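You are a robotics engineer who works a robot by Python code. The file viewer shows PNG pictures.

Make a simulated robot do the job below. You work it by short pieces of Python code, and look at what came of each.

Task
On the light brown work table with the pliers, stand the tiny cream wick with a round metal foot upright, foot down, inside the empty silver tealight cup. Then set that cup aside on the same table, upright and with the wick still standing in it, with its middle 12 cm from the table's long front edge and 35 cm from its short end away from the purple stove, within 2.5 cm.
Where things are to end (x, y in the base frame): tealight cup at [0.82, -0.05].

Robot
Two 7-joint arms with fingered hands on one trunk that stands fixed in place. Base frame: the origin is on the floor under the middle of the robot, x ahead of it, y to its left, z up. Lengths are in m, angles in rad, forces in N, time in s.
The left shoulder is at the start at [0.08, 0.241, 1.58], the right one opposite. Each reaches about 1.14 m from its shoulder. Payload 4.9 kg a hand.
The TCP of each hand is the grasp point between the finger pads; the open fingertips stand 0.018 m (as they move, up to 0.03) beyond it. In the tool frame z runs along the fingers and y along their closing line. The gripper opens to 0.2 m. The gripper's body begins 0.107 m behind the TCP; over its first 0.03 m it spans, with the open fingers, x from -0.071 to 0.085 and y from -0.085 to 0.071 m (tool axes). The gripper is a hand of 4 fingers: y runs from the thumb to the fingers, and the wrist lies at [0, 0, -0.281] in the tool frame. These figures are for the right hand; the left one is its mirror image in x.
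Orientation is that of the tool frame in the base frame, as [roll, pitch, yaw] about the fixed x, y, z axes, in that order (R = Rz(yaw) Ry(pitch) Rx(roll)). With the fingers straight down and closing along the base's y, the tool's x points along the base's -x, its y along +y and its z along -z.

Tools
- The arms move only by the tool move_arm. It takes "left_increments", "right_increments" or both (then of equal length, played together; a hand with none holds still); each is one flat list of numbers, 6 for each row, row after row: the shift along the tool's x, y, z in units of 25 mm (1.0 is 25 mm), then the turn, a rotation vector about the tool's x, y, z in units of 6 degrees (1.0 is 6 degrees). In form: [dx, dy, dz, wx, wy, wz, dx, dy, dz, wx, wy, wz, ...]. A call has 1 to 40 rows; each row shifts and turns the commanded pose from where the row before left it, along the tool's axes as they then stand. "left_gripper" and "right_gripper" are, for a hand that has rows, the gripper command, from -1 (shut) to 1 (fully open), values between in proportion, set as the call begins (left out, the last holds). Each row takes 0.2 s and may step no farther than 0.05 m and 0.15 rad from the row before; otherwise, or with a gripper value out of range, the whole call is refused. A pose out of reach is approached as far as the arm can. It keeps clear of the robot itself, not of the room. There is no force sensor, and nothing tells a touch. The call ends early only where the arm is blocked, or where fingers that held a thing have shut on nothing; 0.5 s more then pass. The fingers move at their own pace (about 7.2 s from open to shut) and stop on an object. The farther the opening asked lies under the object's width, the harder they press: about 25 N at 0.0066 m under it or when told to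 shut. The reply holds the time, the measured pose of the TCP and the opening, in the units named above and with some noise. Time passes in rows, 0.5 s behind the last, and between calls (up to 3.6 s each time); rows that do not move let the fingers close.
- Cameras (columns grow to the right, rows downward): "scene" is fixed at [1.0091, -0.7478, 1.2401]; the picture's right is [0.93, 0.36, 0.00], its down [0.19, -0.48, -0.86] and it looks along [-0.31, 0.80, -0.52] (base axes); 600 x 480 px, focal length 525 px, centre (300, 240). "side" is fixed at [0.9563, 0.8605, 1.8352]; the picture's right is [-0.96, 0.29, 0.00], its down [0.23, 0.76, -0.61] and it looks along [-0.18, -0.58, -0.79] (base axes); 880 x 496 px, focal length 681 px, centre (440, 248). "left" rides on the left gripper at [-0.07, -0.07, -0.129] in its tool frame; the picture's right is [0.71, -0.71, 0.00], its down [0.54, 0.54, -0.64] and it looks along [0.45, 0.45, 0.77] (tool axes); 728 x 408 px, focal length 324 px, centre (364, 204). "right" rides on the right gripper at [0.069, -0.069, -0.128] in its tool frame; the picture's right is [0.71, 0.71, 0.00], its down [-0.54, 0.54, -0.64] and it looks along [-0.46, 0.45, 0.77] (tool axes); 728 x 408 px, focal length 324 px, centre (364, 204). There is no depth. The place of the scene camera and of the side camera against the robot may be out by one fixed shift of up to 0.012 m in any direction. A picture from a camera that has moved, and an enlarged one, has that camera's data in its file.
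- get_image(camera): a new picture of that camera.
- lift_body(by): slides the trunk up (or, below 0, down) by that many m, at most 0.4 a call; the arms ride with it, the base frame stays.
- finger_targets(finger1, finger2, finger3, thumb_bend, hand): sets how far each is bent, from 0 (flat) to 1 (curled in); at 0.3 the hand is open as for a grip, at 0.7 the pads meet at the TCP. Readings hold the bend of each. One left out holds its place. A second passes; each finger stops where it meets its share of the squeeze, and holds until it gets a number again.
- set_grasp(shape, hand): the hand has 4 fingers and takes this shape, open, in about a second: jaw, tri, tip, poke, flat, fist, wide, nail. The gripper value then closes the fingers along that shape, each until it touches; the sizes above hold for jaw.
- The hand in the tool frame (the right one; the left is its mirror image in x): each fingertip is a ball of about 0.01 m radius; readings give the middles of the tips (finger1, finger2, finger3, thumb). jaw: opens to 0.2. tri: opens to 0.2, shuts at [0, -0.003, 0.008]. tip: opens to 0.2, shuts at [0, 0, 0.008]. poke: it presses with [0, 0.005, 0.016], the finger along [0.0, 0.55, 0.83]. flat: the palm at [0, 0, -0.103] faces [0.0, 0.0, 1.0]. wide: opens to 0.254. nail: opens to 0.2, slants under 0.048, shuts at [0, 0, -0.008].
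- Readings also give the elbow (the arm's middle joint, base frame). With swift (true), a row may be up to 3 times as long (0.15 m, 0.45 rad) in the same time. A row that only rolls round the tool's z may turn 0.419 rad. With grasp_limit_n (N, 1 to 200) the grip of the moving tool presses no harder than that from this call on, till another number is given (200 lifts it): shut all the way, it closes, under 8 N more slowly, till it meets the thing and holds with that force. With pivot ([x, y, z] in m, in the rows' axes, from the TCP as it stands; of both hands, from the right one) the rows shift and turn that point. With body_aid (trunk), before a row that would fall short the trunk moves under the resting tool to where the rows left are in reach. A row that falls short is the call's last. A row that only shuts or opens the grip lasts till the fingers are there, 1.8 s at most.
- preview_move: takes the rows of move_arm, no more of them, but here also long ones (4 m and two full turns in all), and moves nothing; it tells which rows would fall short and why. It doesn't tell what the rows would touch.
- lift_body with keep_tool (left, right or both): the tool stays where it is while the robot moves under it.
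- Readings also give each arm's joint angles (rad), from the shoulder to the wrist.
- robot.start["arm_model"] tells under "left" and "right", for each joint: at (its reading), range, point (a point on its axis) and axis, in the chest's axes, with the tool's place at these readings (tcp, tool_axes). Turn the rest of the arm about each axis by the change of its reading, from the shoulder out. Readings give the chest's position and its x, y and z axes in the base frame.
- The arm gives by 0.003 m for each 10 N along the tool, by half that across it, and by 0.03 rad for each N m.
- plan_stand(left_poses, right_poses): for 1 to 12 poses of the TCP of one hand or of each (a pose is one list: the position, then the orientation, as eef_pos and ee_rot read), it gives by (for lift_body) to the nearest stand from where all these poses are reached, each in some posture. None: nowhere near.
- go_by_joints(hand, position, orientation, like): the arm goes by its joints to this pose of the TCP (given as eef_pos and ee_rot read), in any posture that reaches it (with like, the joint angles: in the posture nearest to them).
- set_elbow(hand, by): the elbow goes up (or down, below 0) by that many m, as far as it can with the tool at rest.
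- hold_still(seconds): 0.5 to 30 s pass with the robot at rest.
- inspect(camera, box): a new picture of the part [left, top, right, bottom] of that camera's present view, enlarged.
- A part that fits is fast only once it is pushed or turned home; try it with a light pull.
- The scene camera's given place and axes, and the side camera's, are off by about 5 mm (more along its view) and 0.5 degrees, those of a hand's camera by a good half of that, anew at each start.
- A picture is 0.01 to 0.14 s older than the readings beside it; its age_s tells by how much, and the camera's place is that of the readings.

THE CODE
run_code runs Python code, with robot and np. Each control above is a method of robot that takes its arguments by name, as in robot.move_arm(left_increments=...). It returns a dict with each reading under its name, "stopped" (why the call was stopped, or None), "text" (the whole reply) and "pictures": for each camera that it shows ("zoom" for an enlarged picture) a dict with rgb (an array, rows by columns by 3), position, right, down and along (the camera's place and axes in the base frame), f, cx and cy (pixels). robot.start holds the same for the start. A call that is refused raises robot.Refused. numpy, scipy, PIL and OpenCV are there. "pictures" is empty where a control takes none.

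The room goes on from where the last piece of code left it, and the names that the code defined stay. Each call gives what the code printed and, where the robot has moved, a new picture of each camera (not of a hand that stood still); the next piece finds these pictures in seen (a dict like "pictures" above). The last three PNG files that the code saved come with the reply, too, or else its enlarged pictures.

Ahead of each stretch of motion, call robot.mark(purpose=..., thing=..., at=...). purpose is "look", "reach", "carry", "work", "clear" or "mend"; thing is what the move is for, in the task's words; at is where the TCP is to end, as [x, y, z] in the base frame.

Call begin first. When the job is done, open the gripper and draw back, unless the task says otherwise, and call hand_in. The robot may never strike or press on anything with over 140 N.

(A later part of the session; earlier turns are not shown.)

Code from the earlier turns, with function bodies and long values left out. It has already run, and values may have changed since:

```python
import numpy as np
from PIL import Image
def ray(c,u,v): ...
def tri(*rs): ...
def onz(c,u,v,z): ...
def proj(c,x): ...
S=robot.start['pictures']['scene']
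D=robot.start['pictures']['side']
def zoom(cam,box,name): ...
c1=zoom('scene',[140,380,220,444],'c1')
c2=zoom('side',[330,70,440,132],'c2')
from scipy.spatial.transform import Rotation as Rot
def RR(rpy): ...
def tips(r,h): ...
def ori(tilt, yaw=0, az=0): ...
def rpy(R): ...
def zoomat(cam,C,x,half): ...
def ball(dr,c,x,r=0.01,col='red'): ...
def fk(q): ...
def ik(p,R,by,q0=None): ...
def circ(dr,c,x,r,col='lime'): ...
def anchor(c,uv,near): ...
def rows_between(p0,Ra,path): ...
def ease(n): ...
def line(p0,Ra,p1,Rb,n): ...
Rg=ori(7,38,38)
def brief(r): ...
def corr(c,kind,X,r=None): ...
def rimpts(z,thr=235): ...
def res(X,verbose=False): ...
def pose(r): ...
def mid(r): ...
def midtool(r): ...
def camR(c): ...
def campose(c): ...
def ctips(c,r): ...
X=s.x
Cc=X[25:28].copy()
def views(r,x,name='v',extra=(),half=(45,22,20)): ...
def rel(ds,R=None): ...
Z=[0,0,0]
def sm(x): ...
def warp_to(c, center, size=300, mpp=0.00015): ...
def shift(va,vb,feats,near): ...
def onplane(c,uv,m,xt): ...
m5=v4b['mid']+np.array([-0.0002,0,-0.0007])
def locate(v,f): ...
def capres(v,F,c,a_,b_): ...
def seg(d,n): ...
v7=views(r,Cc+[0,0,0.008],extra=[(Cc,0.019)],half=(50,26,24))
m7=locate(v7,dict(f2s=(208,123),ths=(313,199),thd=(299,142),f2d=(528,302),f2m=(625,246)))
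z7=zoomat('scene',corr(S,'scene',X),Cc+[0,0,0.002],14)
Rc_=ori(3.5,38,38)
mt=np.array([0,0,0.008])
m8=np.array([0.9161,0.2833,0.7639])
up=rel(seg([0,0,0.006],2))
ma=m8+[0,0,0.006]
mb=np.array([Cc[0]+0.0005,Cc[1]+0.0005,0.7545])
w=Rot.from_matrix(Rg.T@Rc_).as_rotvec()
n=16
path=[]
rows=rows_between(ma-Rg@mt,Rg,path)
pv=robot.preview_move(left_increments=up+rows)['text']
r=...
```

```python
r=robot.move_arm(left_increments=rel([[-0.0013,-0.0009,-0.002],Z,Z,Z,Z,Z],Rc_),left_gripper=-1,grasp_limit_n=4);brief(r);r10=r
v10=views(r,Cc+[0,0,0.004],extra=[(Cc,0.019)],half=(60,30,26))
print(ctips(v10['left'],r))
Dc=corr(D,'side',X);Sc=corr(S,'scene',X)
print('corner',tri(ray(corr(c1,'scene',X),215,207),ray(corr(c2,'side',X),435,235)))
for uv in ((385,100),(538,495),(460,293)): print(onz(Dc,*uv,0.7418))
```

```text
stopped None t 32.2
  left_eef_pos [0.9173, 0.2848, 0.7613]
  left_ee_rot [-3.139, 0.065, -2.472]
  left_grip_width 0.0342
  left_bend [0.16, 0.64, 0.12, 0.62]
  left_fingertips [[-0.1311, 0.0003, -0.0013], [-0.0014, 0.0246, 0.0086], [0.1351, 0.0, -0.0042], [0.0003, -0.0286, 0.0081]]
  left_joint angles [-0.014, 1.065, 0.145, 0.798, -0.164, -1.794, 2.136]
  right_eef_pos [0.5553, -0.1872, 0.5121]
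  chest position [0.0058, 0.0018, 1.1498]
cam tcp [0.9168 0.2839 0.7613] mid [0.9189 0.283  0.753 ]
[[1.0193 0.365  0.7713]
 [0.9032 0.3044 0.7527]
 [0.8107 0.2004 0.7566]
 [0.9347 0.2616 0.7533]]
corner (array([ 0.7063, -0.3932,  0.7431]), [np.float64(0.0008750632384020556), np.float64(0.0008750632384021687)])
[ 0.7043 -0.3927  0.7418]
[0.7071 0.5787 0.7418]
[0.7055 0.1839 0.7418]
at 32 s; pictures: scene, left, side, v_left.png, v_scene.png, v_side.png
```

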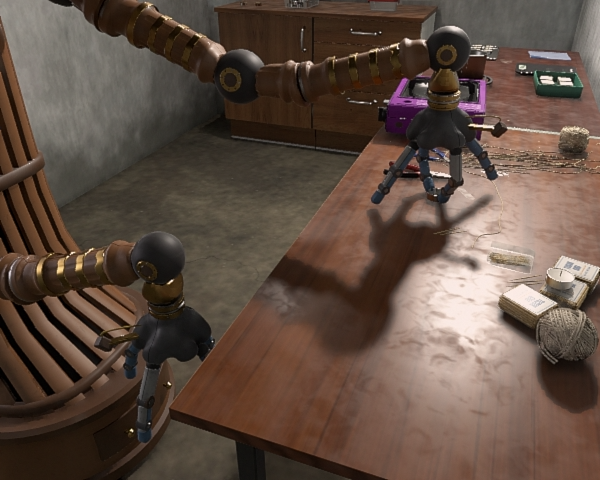

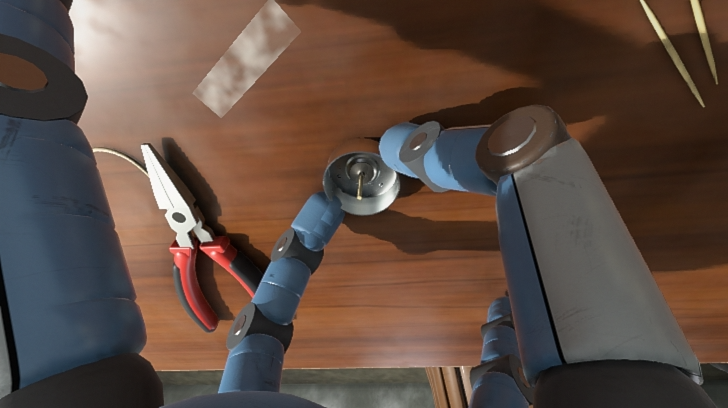

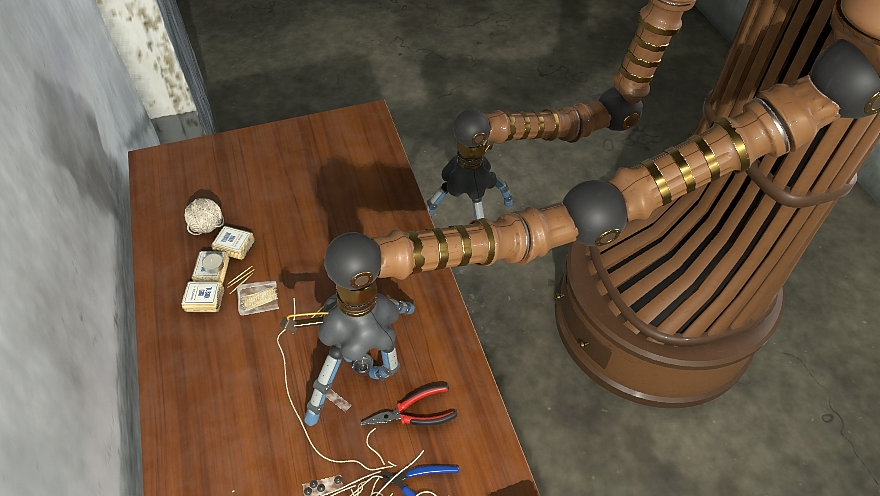

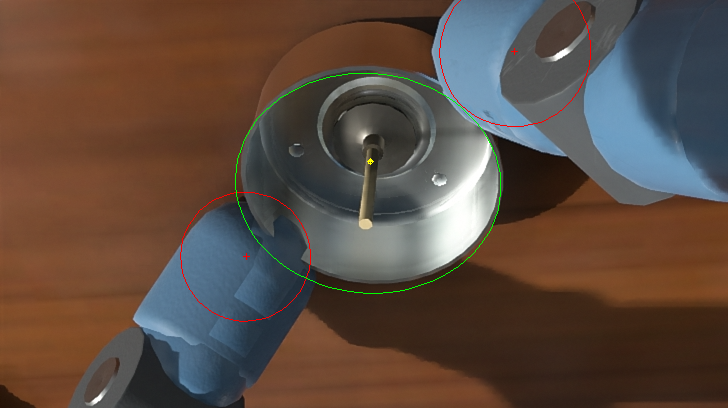

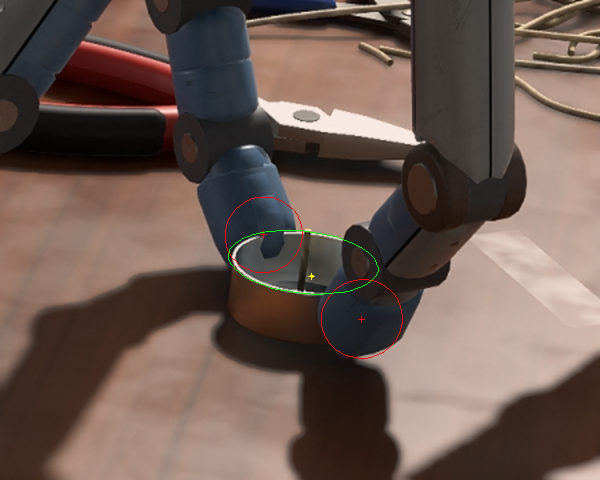

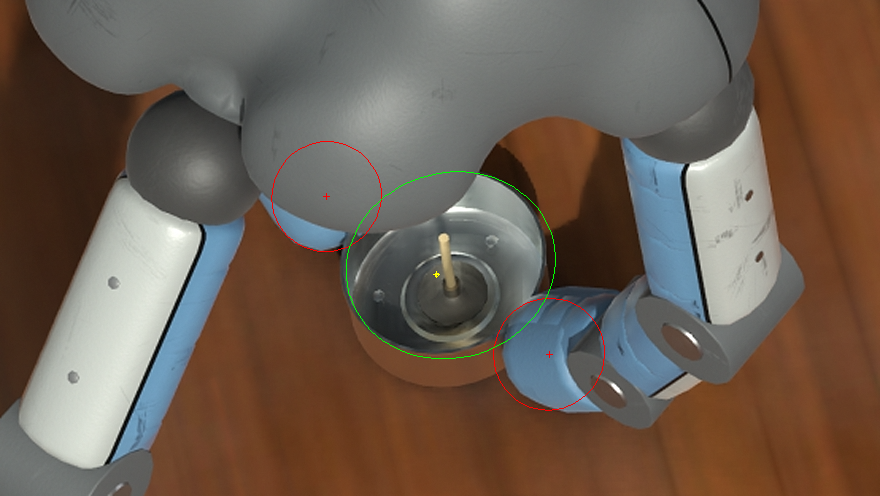

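```python
Cn=Cc+[0.0011,-0.0009,0];goal=np.array([0.822,-0.048]);dxy=goal-Cn[:2]
robot.mark(purpose='carry',thing='silver tealight cup',at=[0.821,-0.047,0.761])
r=robot.move_arm(left_increments=rel(seg([0,0,0.02],6),Rc_));brief(r);r11=r
v11=views(r,Cn+[0,0,0.02],extra=[(Cn+[0,0,0.02],0.019)],half=(60,30,26))
n=26;t=np.arange(n+1)/n
P=np.c_[np.outer(sm(t/0.94),dxy),-0.014*sm((t-0.68)/0.32)]
rows=rel(np.diff(P,axis=0),Rc_)
print(robot.preview_move(left_increments=rows)['text'])
for i in (13,18,21,26): print(ik(np.array(r['left_eef_pos'])+P[i],Rc_,-0.43,r['left_joint angles']))
```

```text
stopped None t 33.7
  left_eef_pos [0.9158, 0.2848, 0.7813]
  left_ee_rot [-3.14, 0.054, -2.474]
  left_grip_width 0.0348
  left_bend [0.19, 0.64, 0.17, 0.62]
  left_fingertips [[-0.1258, -0.0007, 0.0008], [-0.0014, 0.0246, 0.0086], [0.1276, -0.0001, 0.0001], [0.0003, -0.0286, 0.0081]]
  left_joint angles [-0.014, 1.082, 0.147, 0.815, -0.166, -1.836, 2.133]
  right_eef_pos [0.5553, -0.1873, 0.5121]
  chest position [0.0058, 0.0018, 1.1497]
cam tcp [0.915  0.284  0.7811] mid [0.9171 0.283  0.7728]
every row is in reach
left fingertips at the last pose, as now bent (base frame): [[0.921, 0.032, 0.774], [0.807, -0.026, 0.76], [0.722, -0.125, 0.76], [0.84, -0.067, 0.76]]
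(array([-0.2535,  0.9667,  0.1374,  1.0331, -0.1704, -1.949 ,  2.3403]), np.float64(0.0002254918198928238))
(array([-0.376 ,  0.9582,  0.1335,  1.0496, -0.1723, -1.9629,  2.462 ]), np.float64(0.00025639072409974235))
(array([-0.4262,  0.9599,  0.1322,  1.0335, -0.1724, -1.9515,  2.5154]), np.float64(0.0002592555969623245))
(array([-0.4487,  0.9565,  0.1316,  1.0171, -0.1711, -1.9331,  2.5414]), np.float64(0.0002578505148790308))
at 34 s; pictures: scene, left, side, v_left.png, v_scene.png, v_side.png
```

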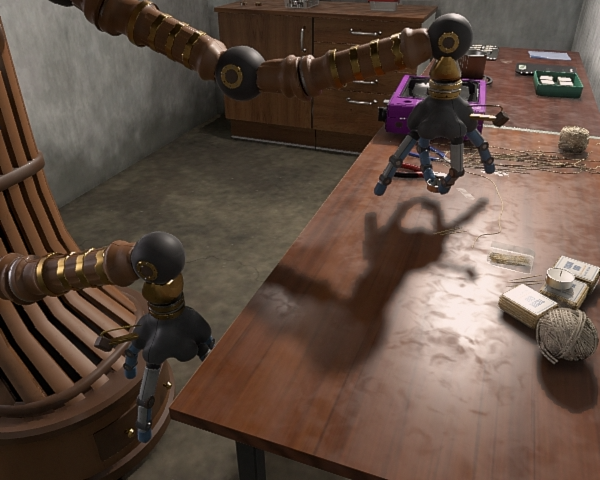

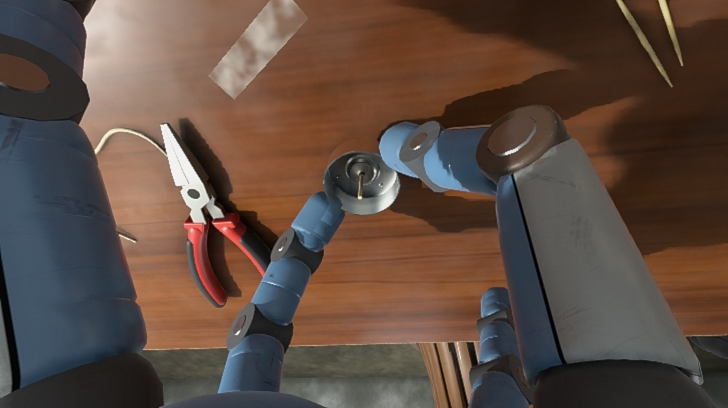

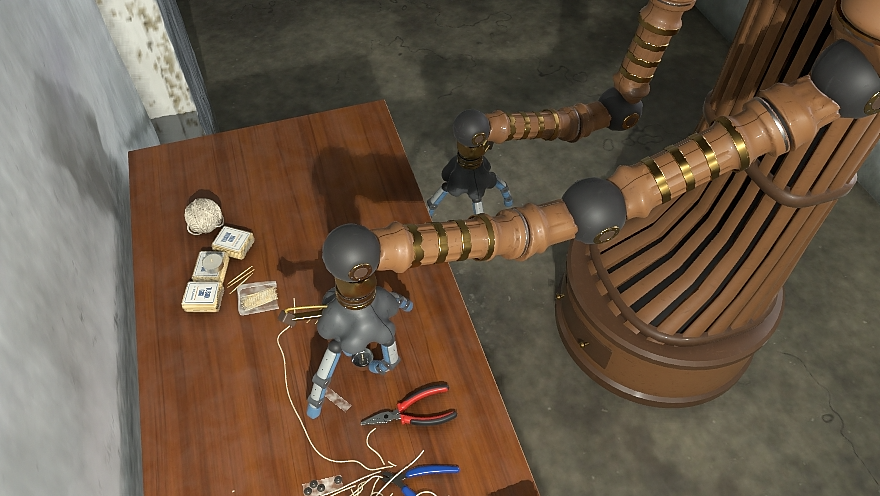

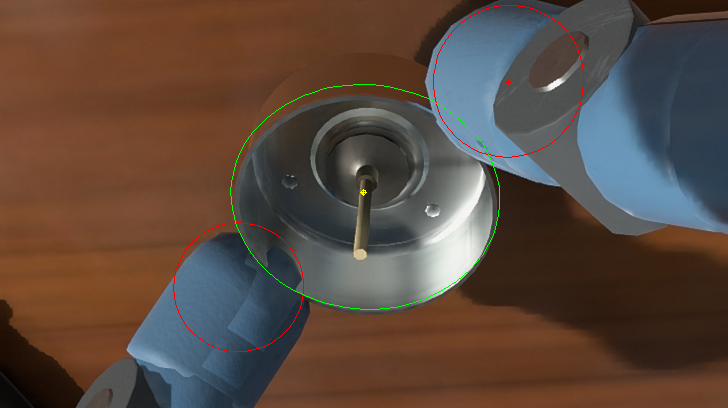

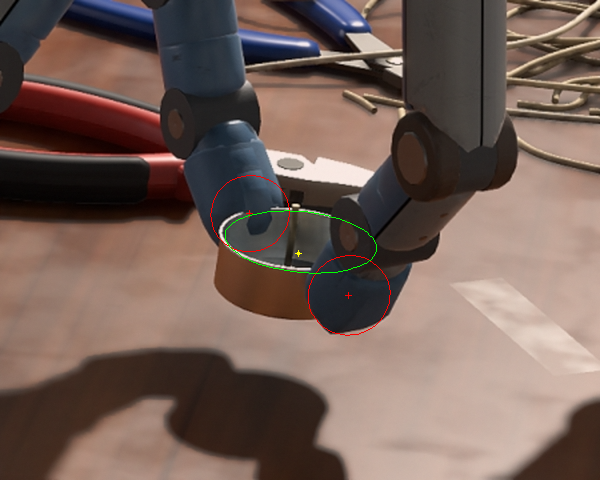

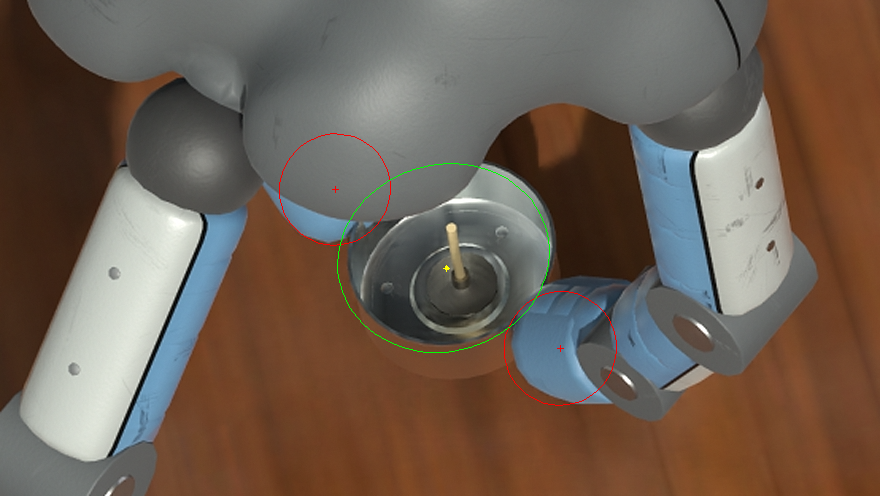

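```python
r=robot.move_arm(left_increments=rows);brief(r);r12=r
Cg=np.r_[goal,Cc[2]]
v12=views(r,Cg+[0,0,0.006],extra=[(Cg,0.019)],half=(60,40,26))
```

```text
stopped None t 39.7
  left_eef_pos [0.8202, -0.0462, 0.7678]
  left_ee_rot [3.141, 0.054, -2.474]
  left_grip_width 0.0344
  left_bend [0.19, 0.64, 0.18, 0.62]
  left_fingertips [[-0.1258, -0.0007, 0.0008], [-0.0014, 0.0246, 0.0086], [0.127, 0.0, 0.0011], [0.0003, -0.0286, 0.0081]]
  left_joint angles [-0.452, 0.953, 0.134, 1.04, -0.171, -1.95, 2.545]
  right_eef_pos [0.5552, -0.1878, 0.5119]
  chest position [0.005, -0.0011, 1.1485]
cam tcp [ 0.8199 -0.0468  0.7674] mid [ 0.822  -0.0477  0.7591]
at 40 s; pictures: scene, left, side, v_left.png, v_scene.png, v_side.png
```

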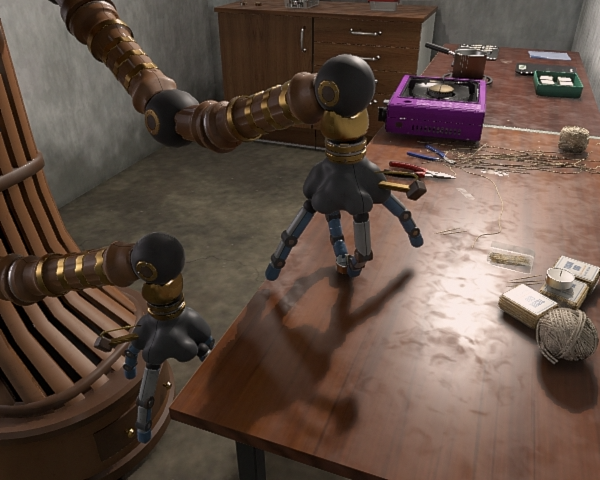

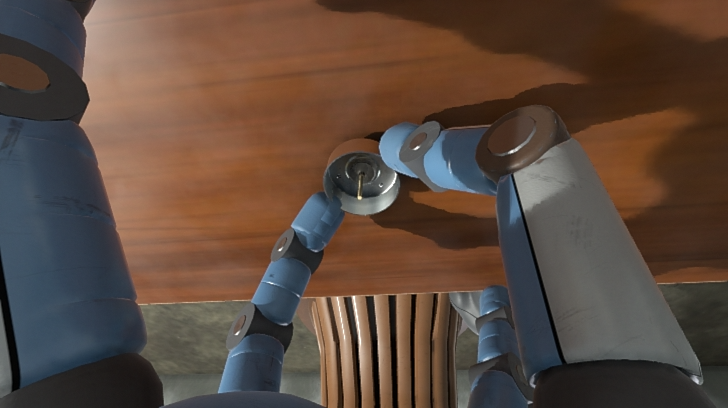

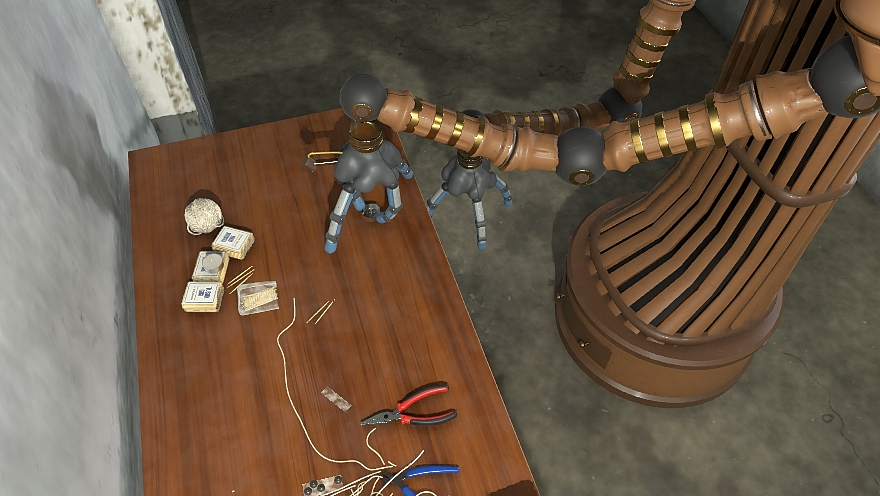

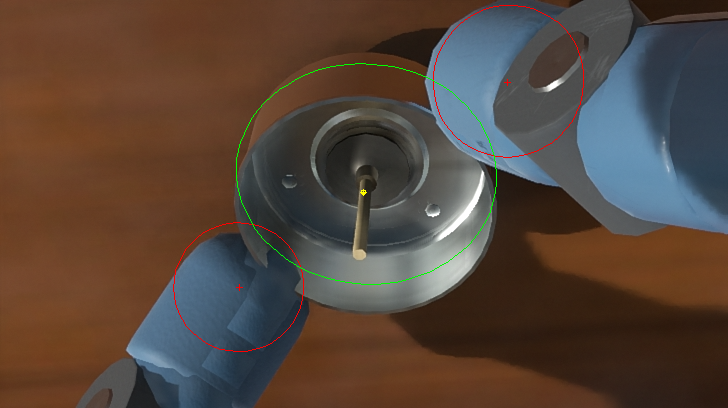

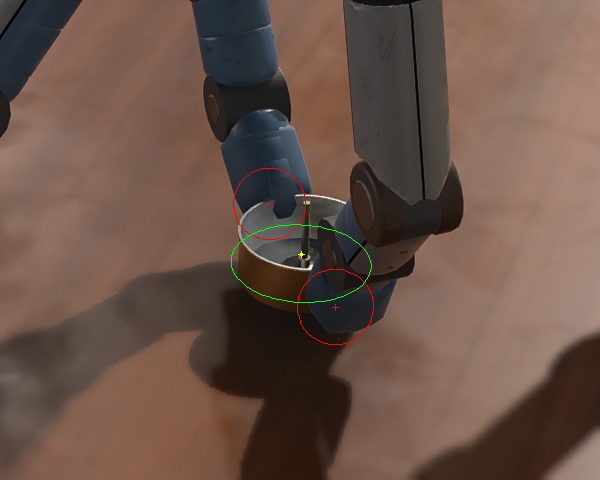

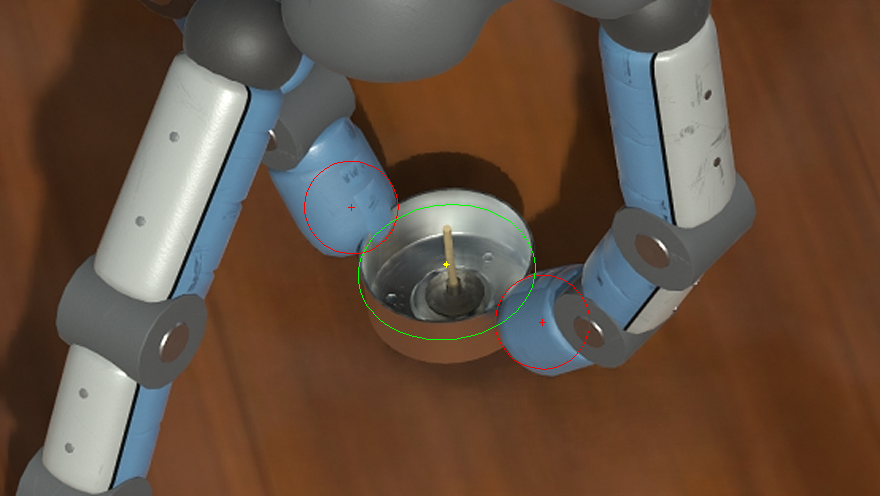

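```python
def t2(v,us,ud): return tri(ray(corr(v['scene'],'scene',X),*us),ray(corr(v['side'],'side',X),*ud))
a10=t2(v10,(307,231),(443,236));a12=t2(v12,(307,202),(447,229));print(a10,a12)
gap=a12[0][2]-a10[0][2]-0.0005;print('gap',gap)
dz=float(np.clip(gap,0.006,0.008))
r=robot.move_arm(left_increments=rel(seg([0,0,-dz],5),Rc_));brief(r);r13=r
v13=views(r,Cg+[0,0,0.006],extra=[(Cg,0.019)],half=(60,40,26))
```

```text
(array([0.9163, 0.2825, 0.7657]), [np.float64(0.00019904554826929966), np.float64(0.00019904554826903623)]) (array([ 0.8216, -0.0445,  0.7741]), [np.float64(0.00027473725956451056), np.float64(0.0002747372595647943)])
gap 0.007866835431787844
stopped None t 41.1
  left_eef_pos [0.823, -0.0466, 0.761]
  left_ee_rot [3.141, 0.054, -2.474]
  left_grip_width 0.0344
  left_bend [0.19, 0.64, 0.18, 0.62]
  left_fingertips [[-0.1258, -0.0007, 0.0008], [-0.0014, 0.0246, 0.0086], [0.127, 0.0, 0.0011], [0.0003, -0.0286, 0.0081]]
  left_joint angles [-0.452, 0.951, 0.136, 1.023, -0.171, -1.93, 2.546]
  right_eef_pos [0.5551, -0.1878, 0.512]
  chest position [0.0048, -0.0011, 1.1486]
cam tcp [ 0.8213 -0.0461  0.7589] mid [ 0.8234 -0.047   0.7506]
at 41 s; pictures: scene, left, side, v_left.png, v_scene.png, v_side.png
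```

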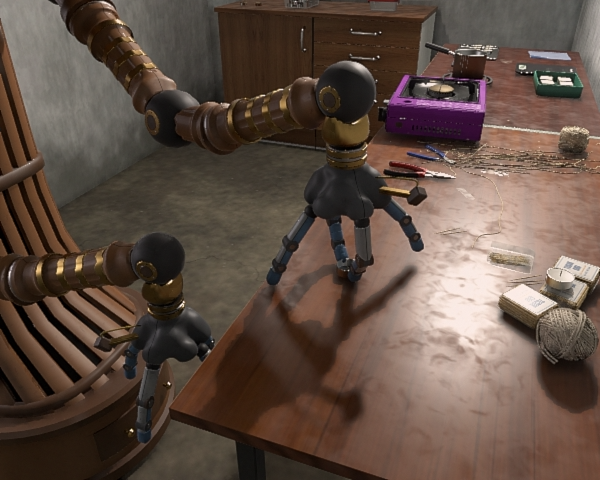

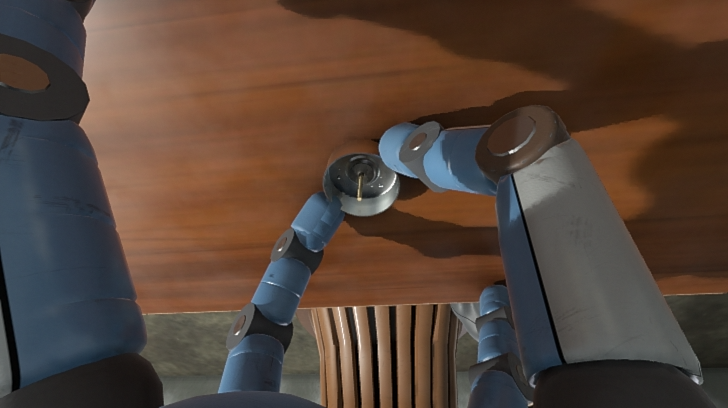

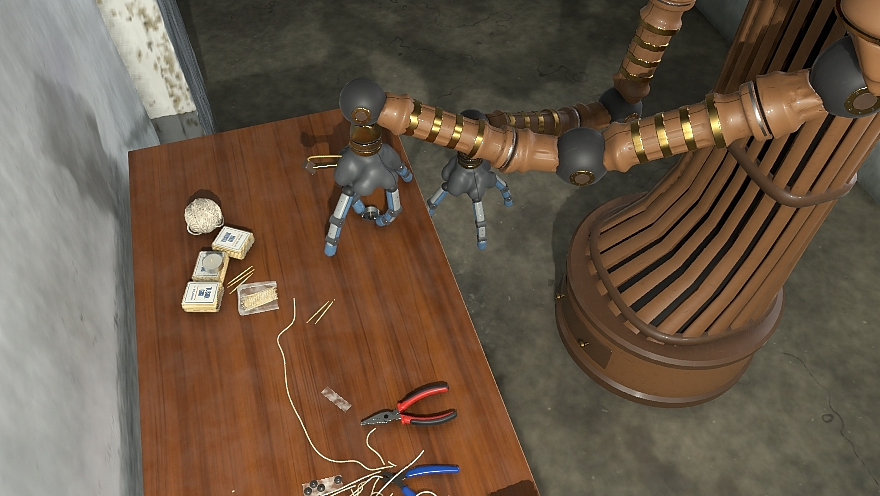

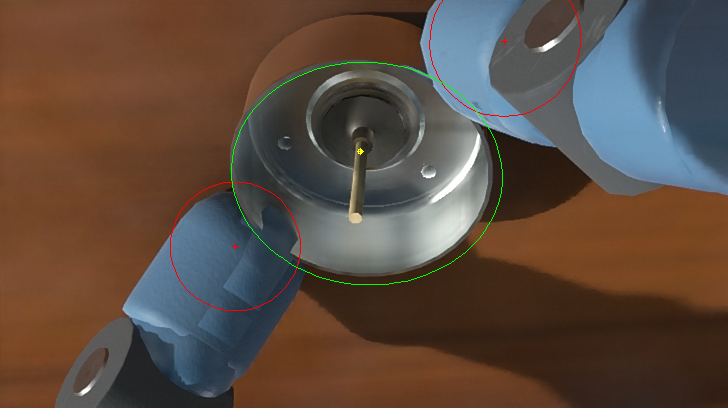

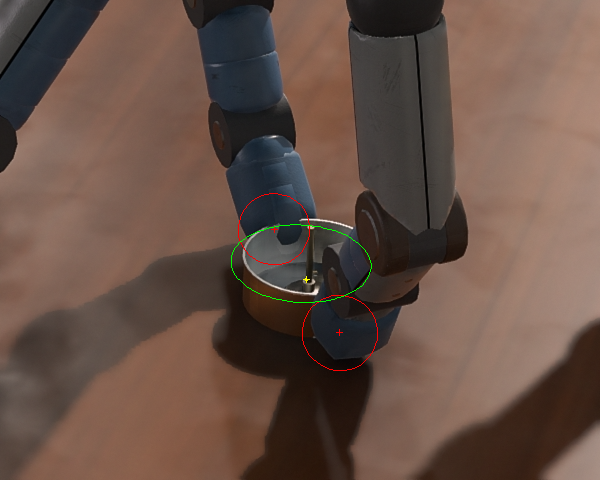

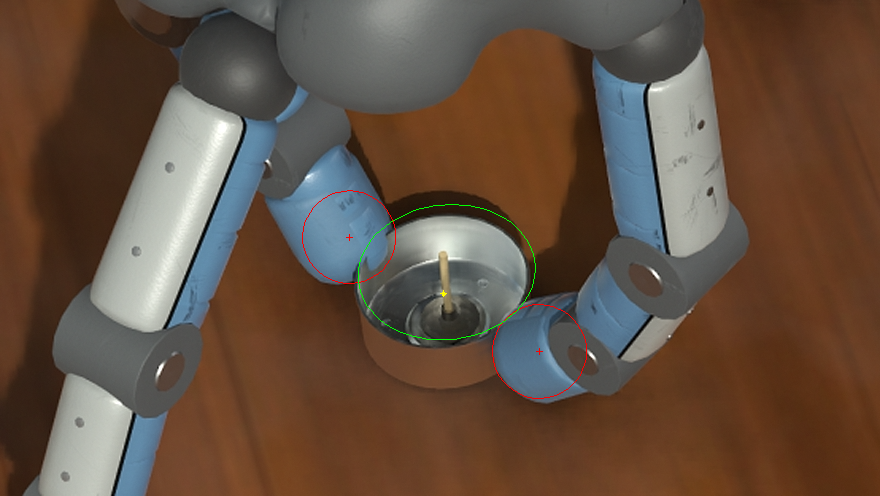

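```python
p=np.array([0.821,-0.046,0.76]);pe=p+[0,0,0.09];Re=ori(9,38,10)
path=[(p,Rc_)]*2+line(p,Rc_,pe,Re,10)
rows=rows_between(p,Rc_,path)
pv=robot.preview_move(left_increments=rows)['text'];print(pv)
robot.mark(purpose='clear',thing='silver tealight cup',at=[float(x) for x in pe])
if pv.startswith('every row'):
    r=robot.move_arm(left_increments=rows,left_gripper=-0.38);brief(r)
    v14=views(r,Cg,extra=[(np.r_[0.82,-0.05,0.7425],0.025)],half=(45,26,18))
```

```text
every row is in reach
left fingertips at the last pose, as now bent (base frame): [[0.92, 0.032, 0.866], [0.808, -0.026, 0.84], [0.724, -0.124, 0.831], [0.841, -0.067, 0.844]]
stopped None t 45.6
  left_eef_pos [0.8216, -0.0454, 0.8491]
  left_ee_rot [-3.068, 0.138, -2.47]
  left_grip_width 0.0616
  left_bend [0.0, 0.58, 0.0, 0.58]
  left_fingertips [[-0.1464, -0.0001, -0.0137], [-0.0002, 0.0404, 0.0084], [0.1442, 0.0004, -0.0106], [0.0001, -0.0402, 0.0078]]
  left_joint angles [-0.524, 0.976, 0.229, 1.213, -0.304, -2.018, 2.466]
  right_eef_pos [0.5553, -0.1879, 0.5119]
  chest position [0.0055, -0.0005, 1.1493]
cam tcp [ 0.8217 -0.0443  0.8484] mid [ 0.8229 -0.0439  0.8404]
at 46 s; pictures: scene, left, side, v_left.png, v_scene.png, v_side.png
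```

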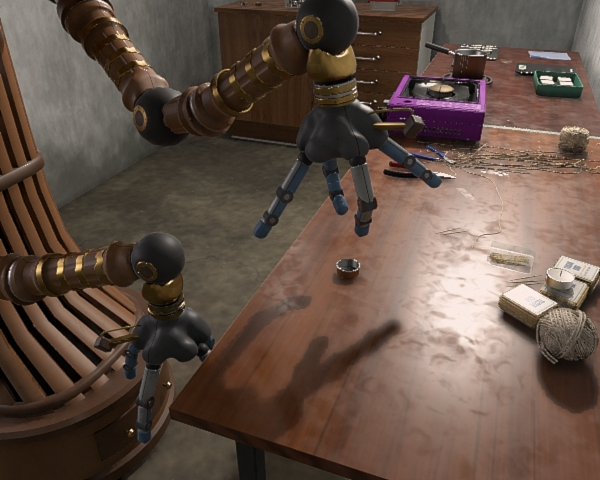

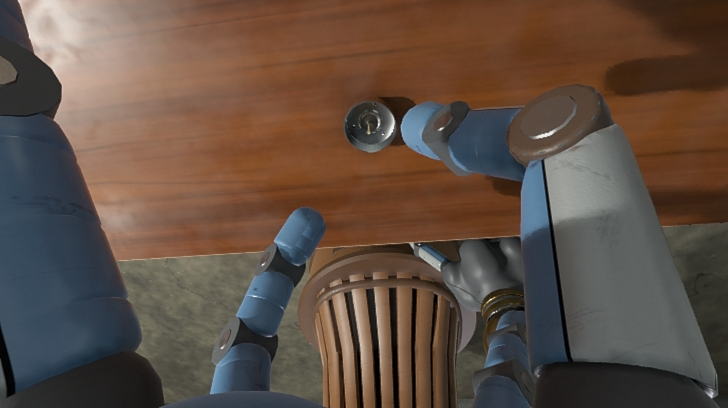

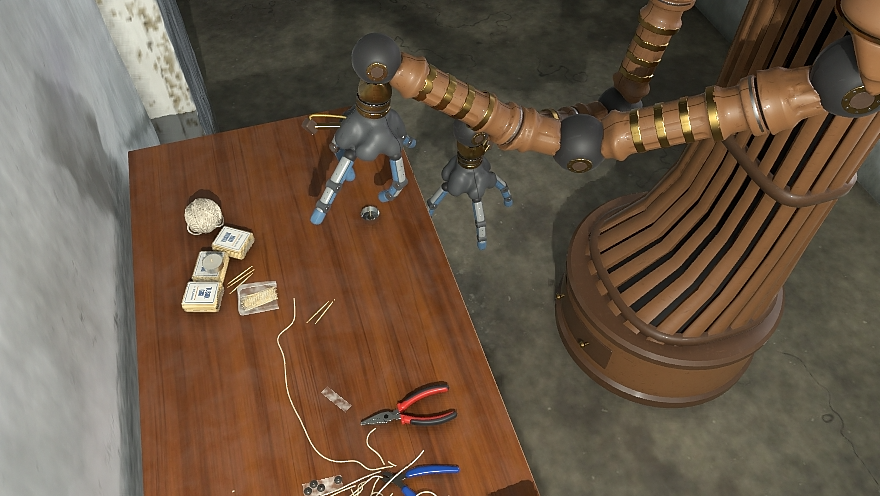

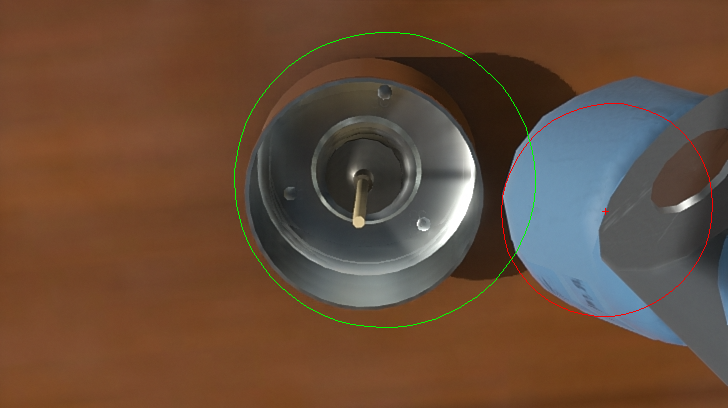

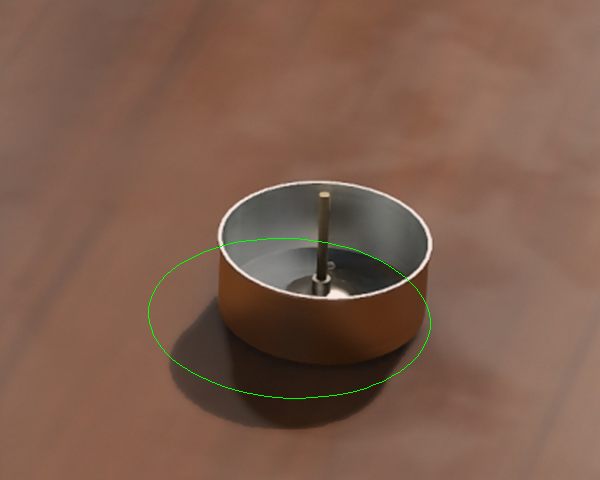

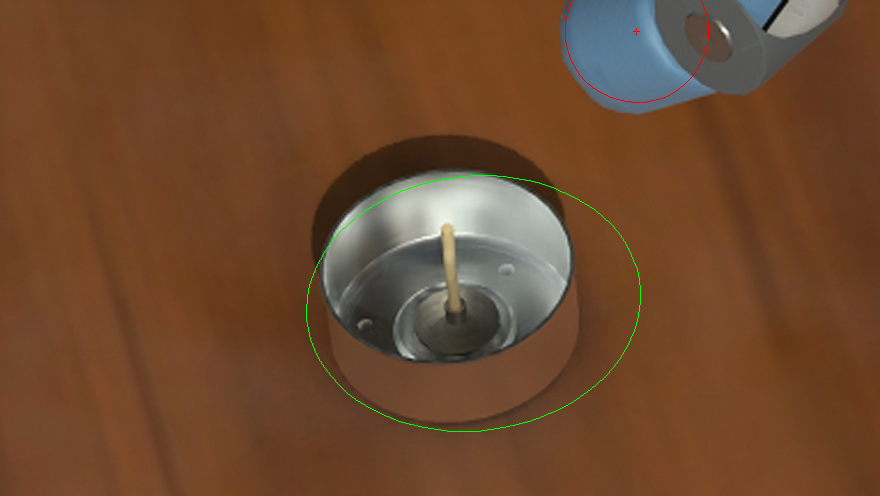

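```python
rimc=t2(v14,(325,240),(447.5,266))[0];tp=t2(v14,(325,194),(447,228))[0];col=t2(v14,(322,279),(455,307))[0]
print('cup',rimc,'from front edge',rimc[0]-0.705,'from end',rimc[1]+0.393,'off goal',np.linalg.norm(rimc[:2]-[0.82,-0.05]))
d=tp-col;print('wick lean deg',np.degrees(np.arccos(d[2]/np.linalg.norm(d))),'off centre',(col-rimc)[:2])
```

```text
cup [ 0.8243 -0.0455  0.7572] from front edge 0.11926803220595394 from end 0.34748400819798103 off goal 0.006190511160689476
wick lean deg 0.6873051343594087 off centre [-0.0003  0.0006]
at 46 s; pictures: none, as the robot has not moved
```

Request:
hand_in()

```text
Handed in.
```

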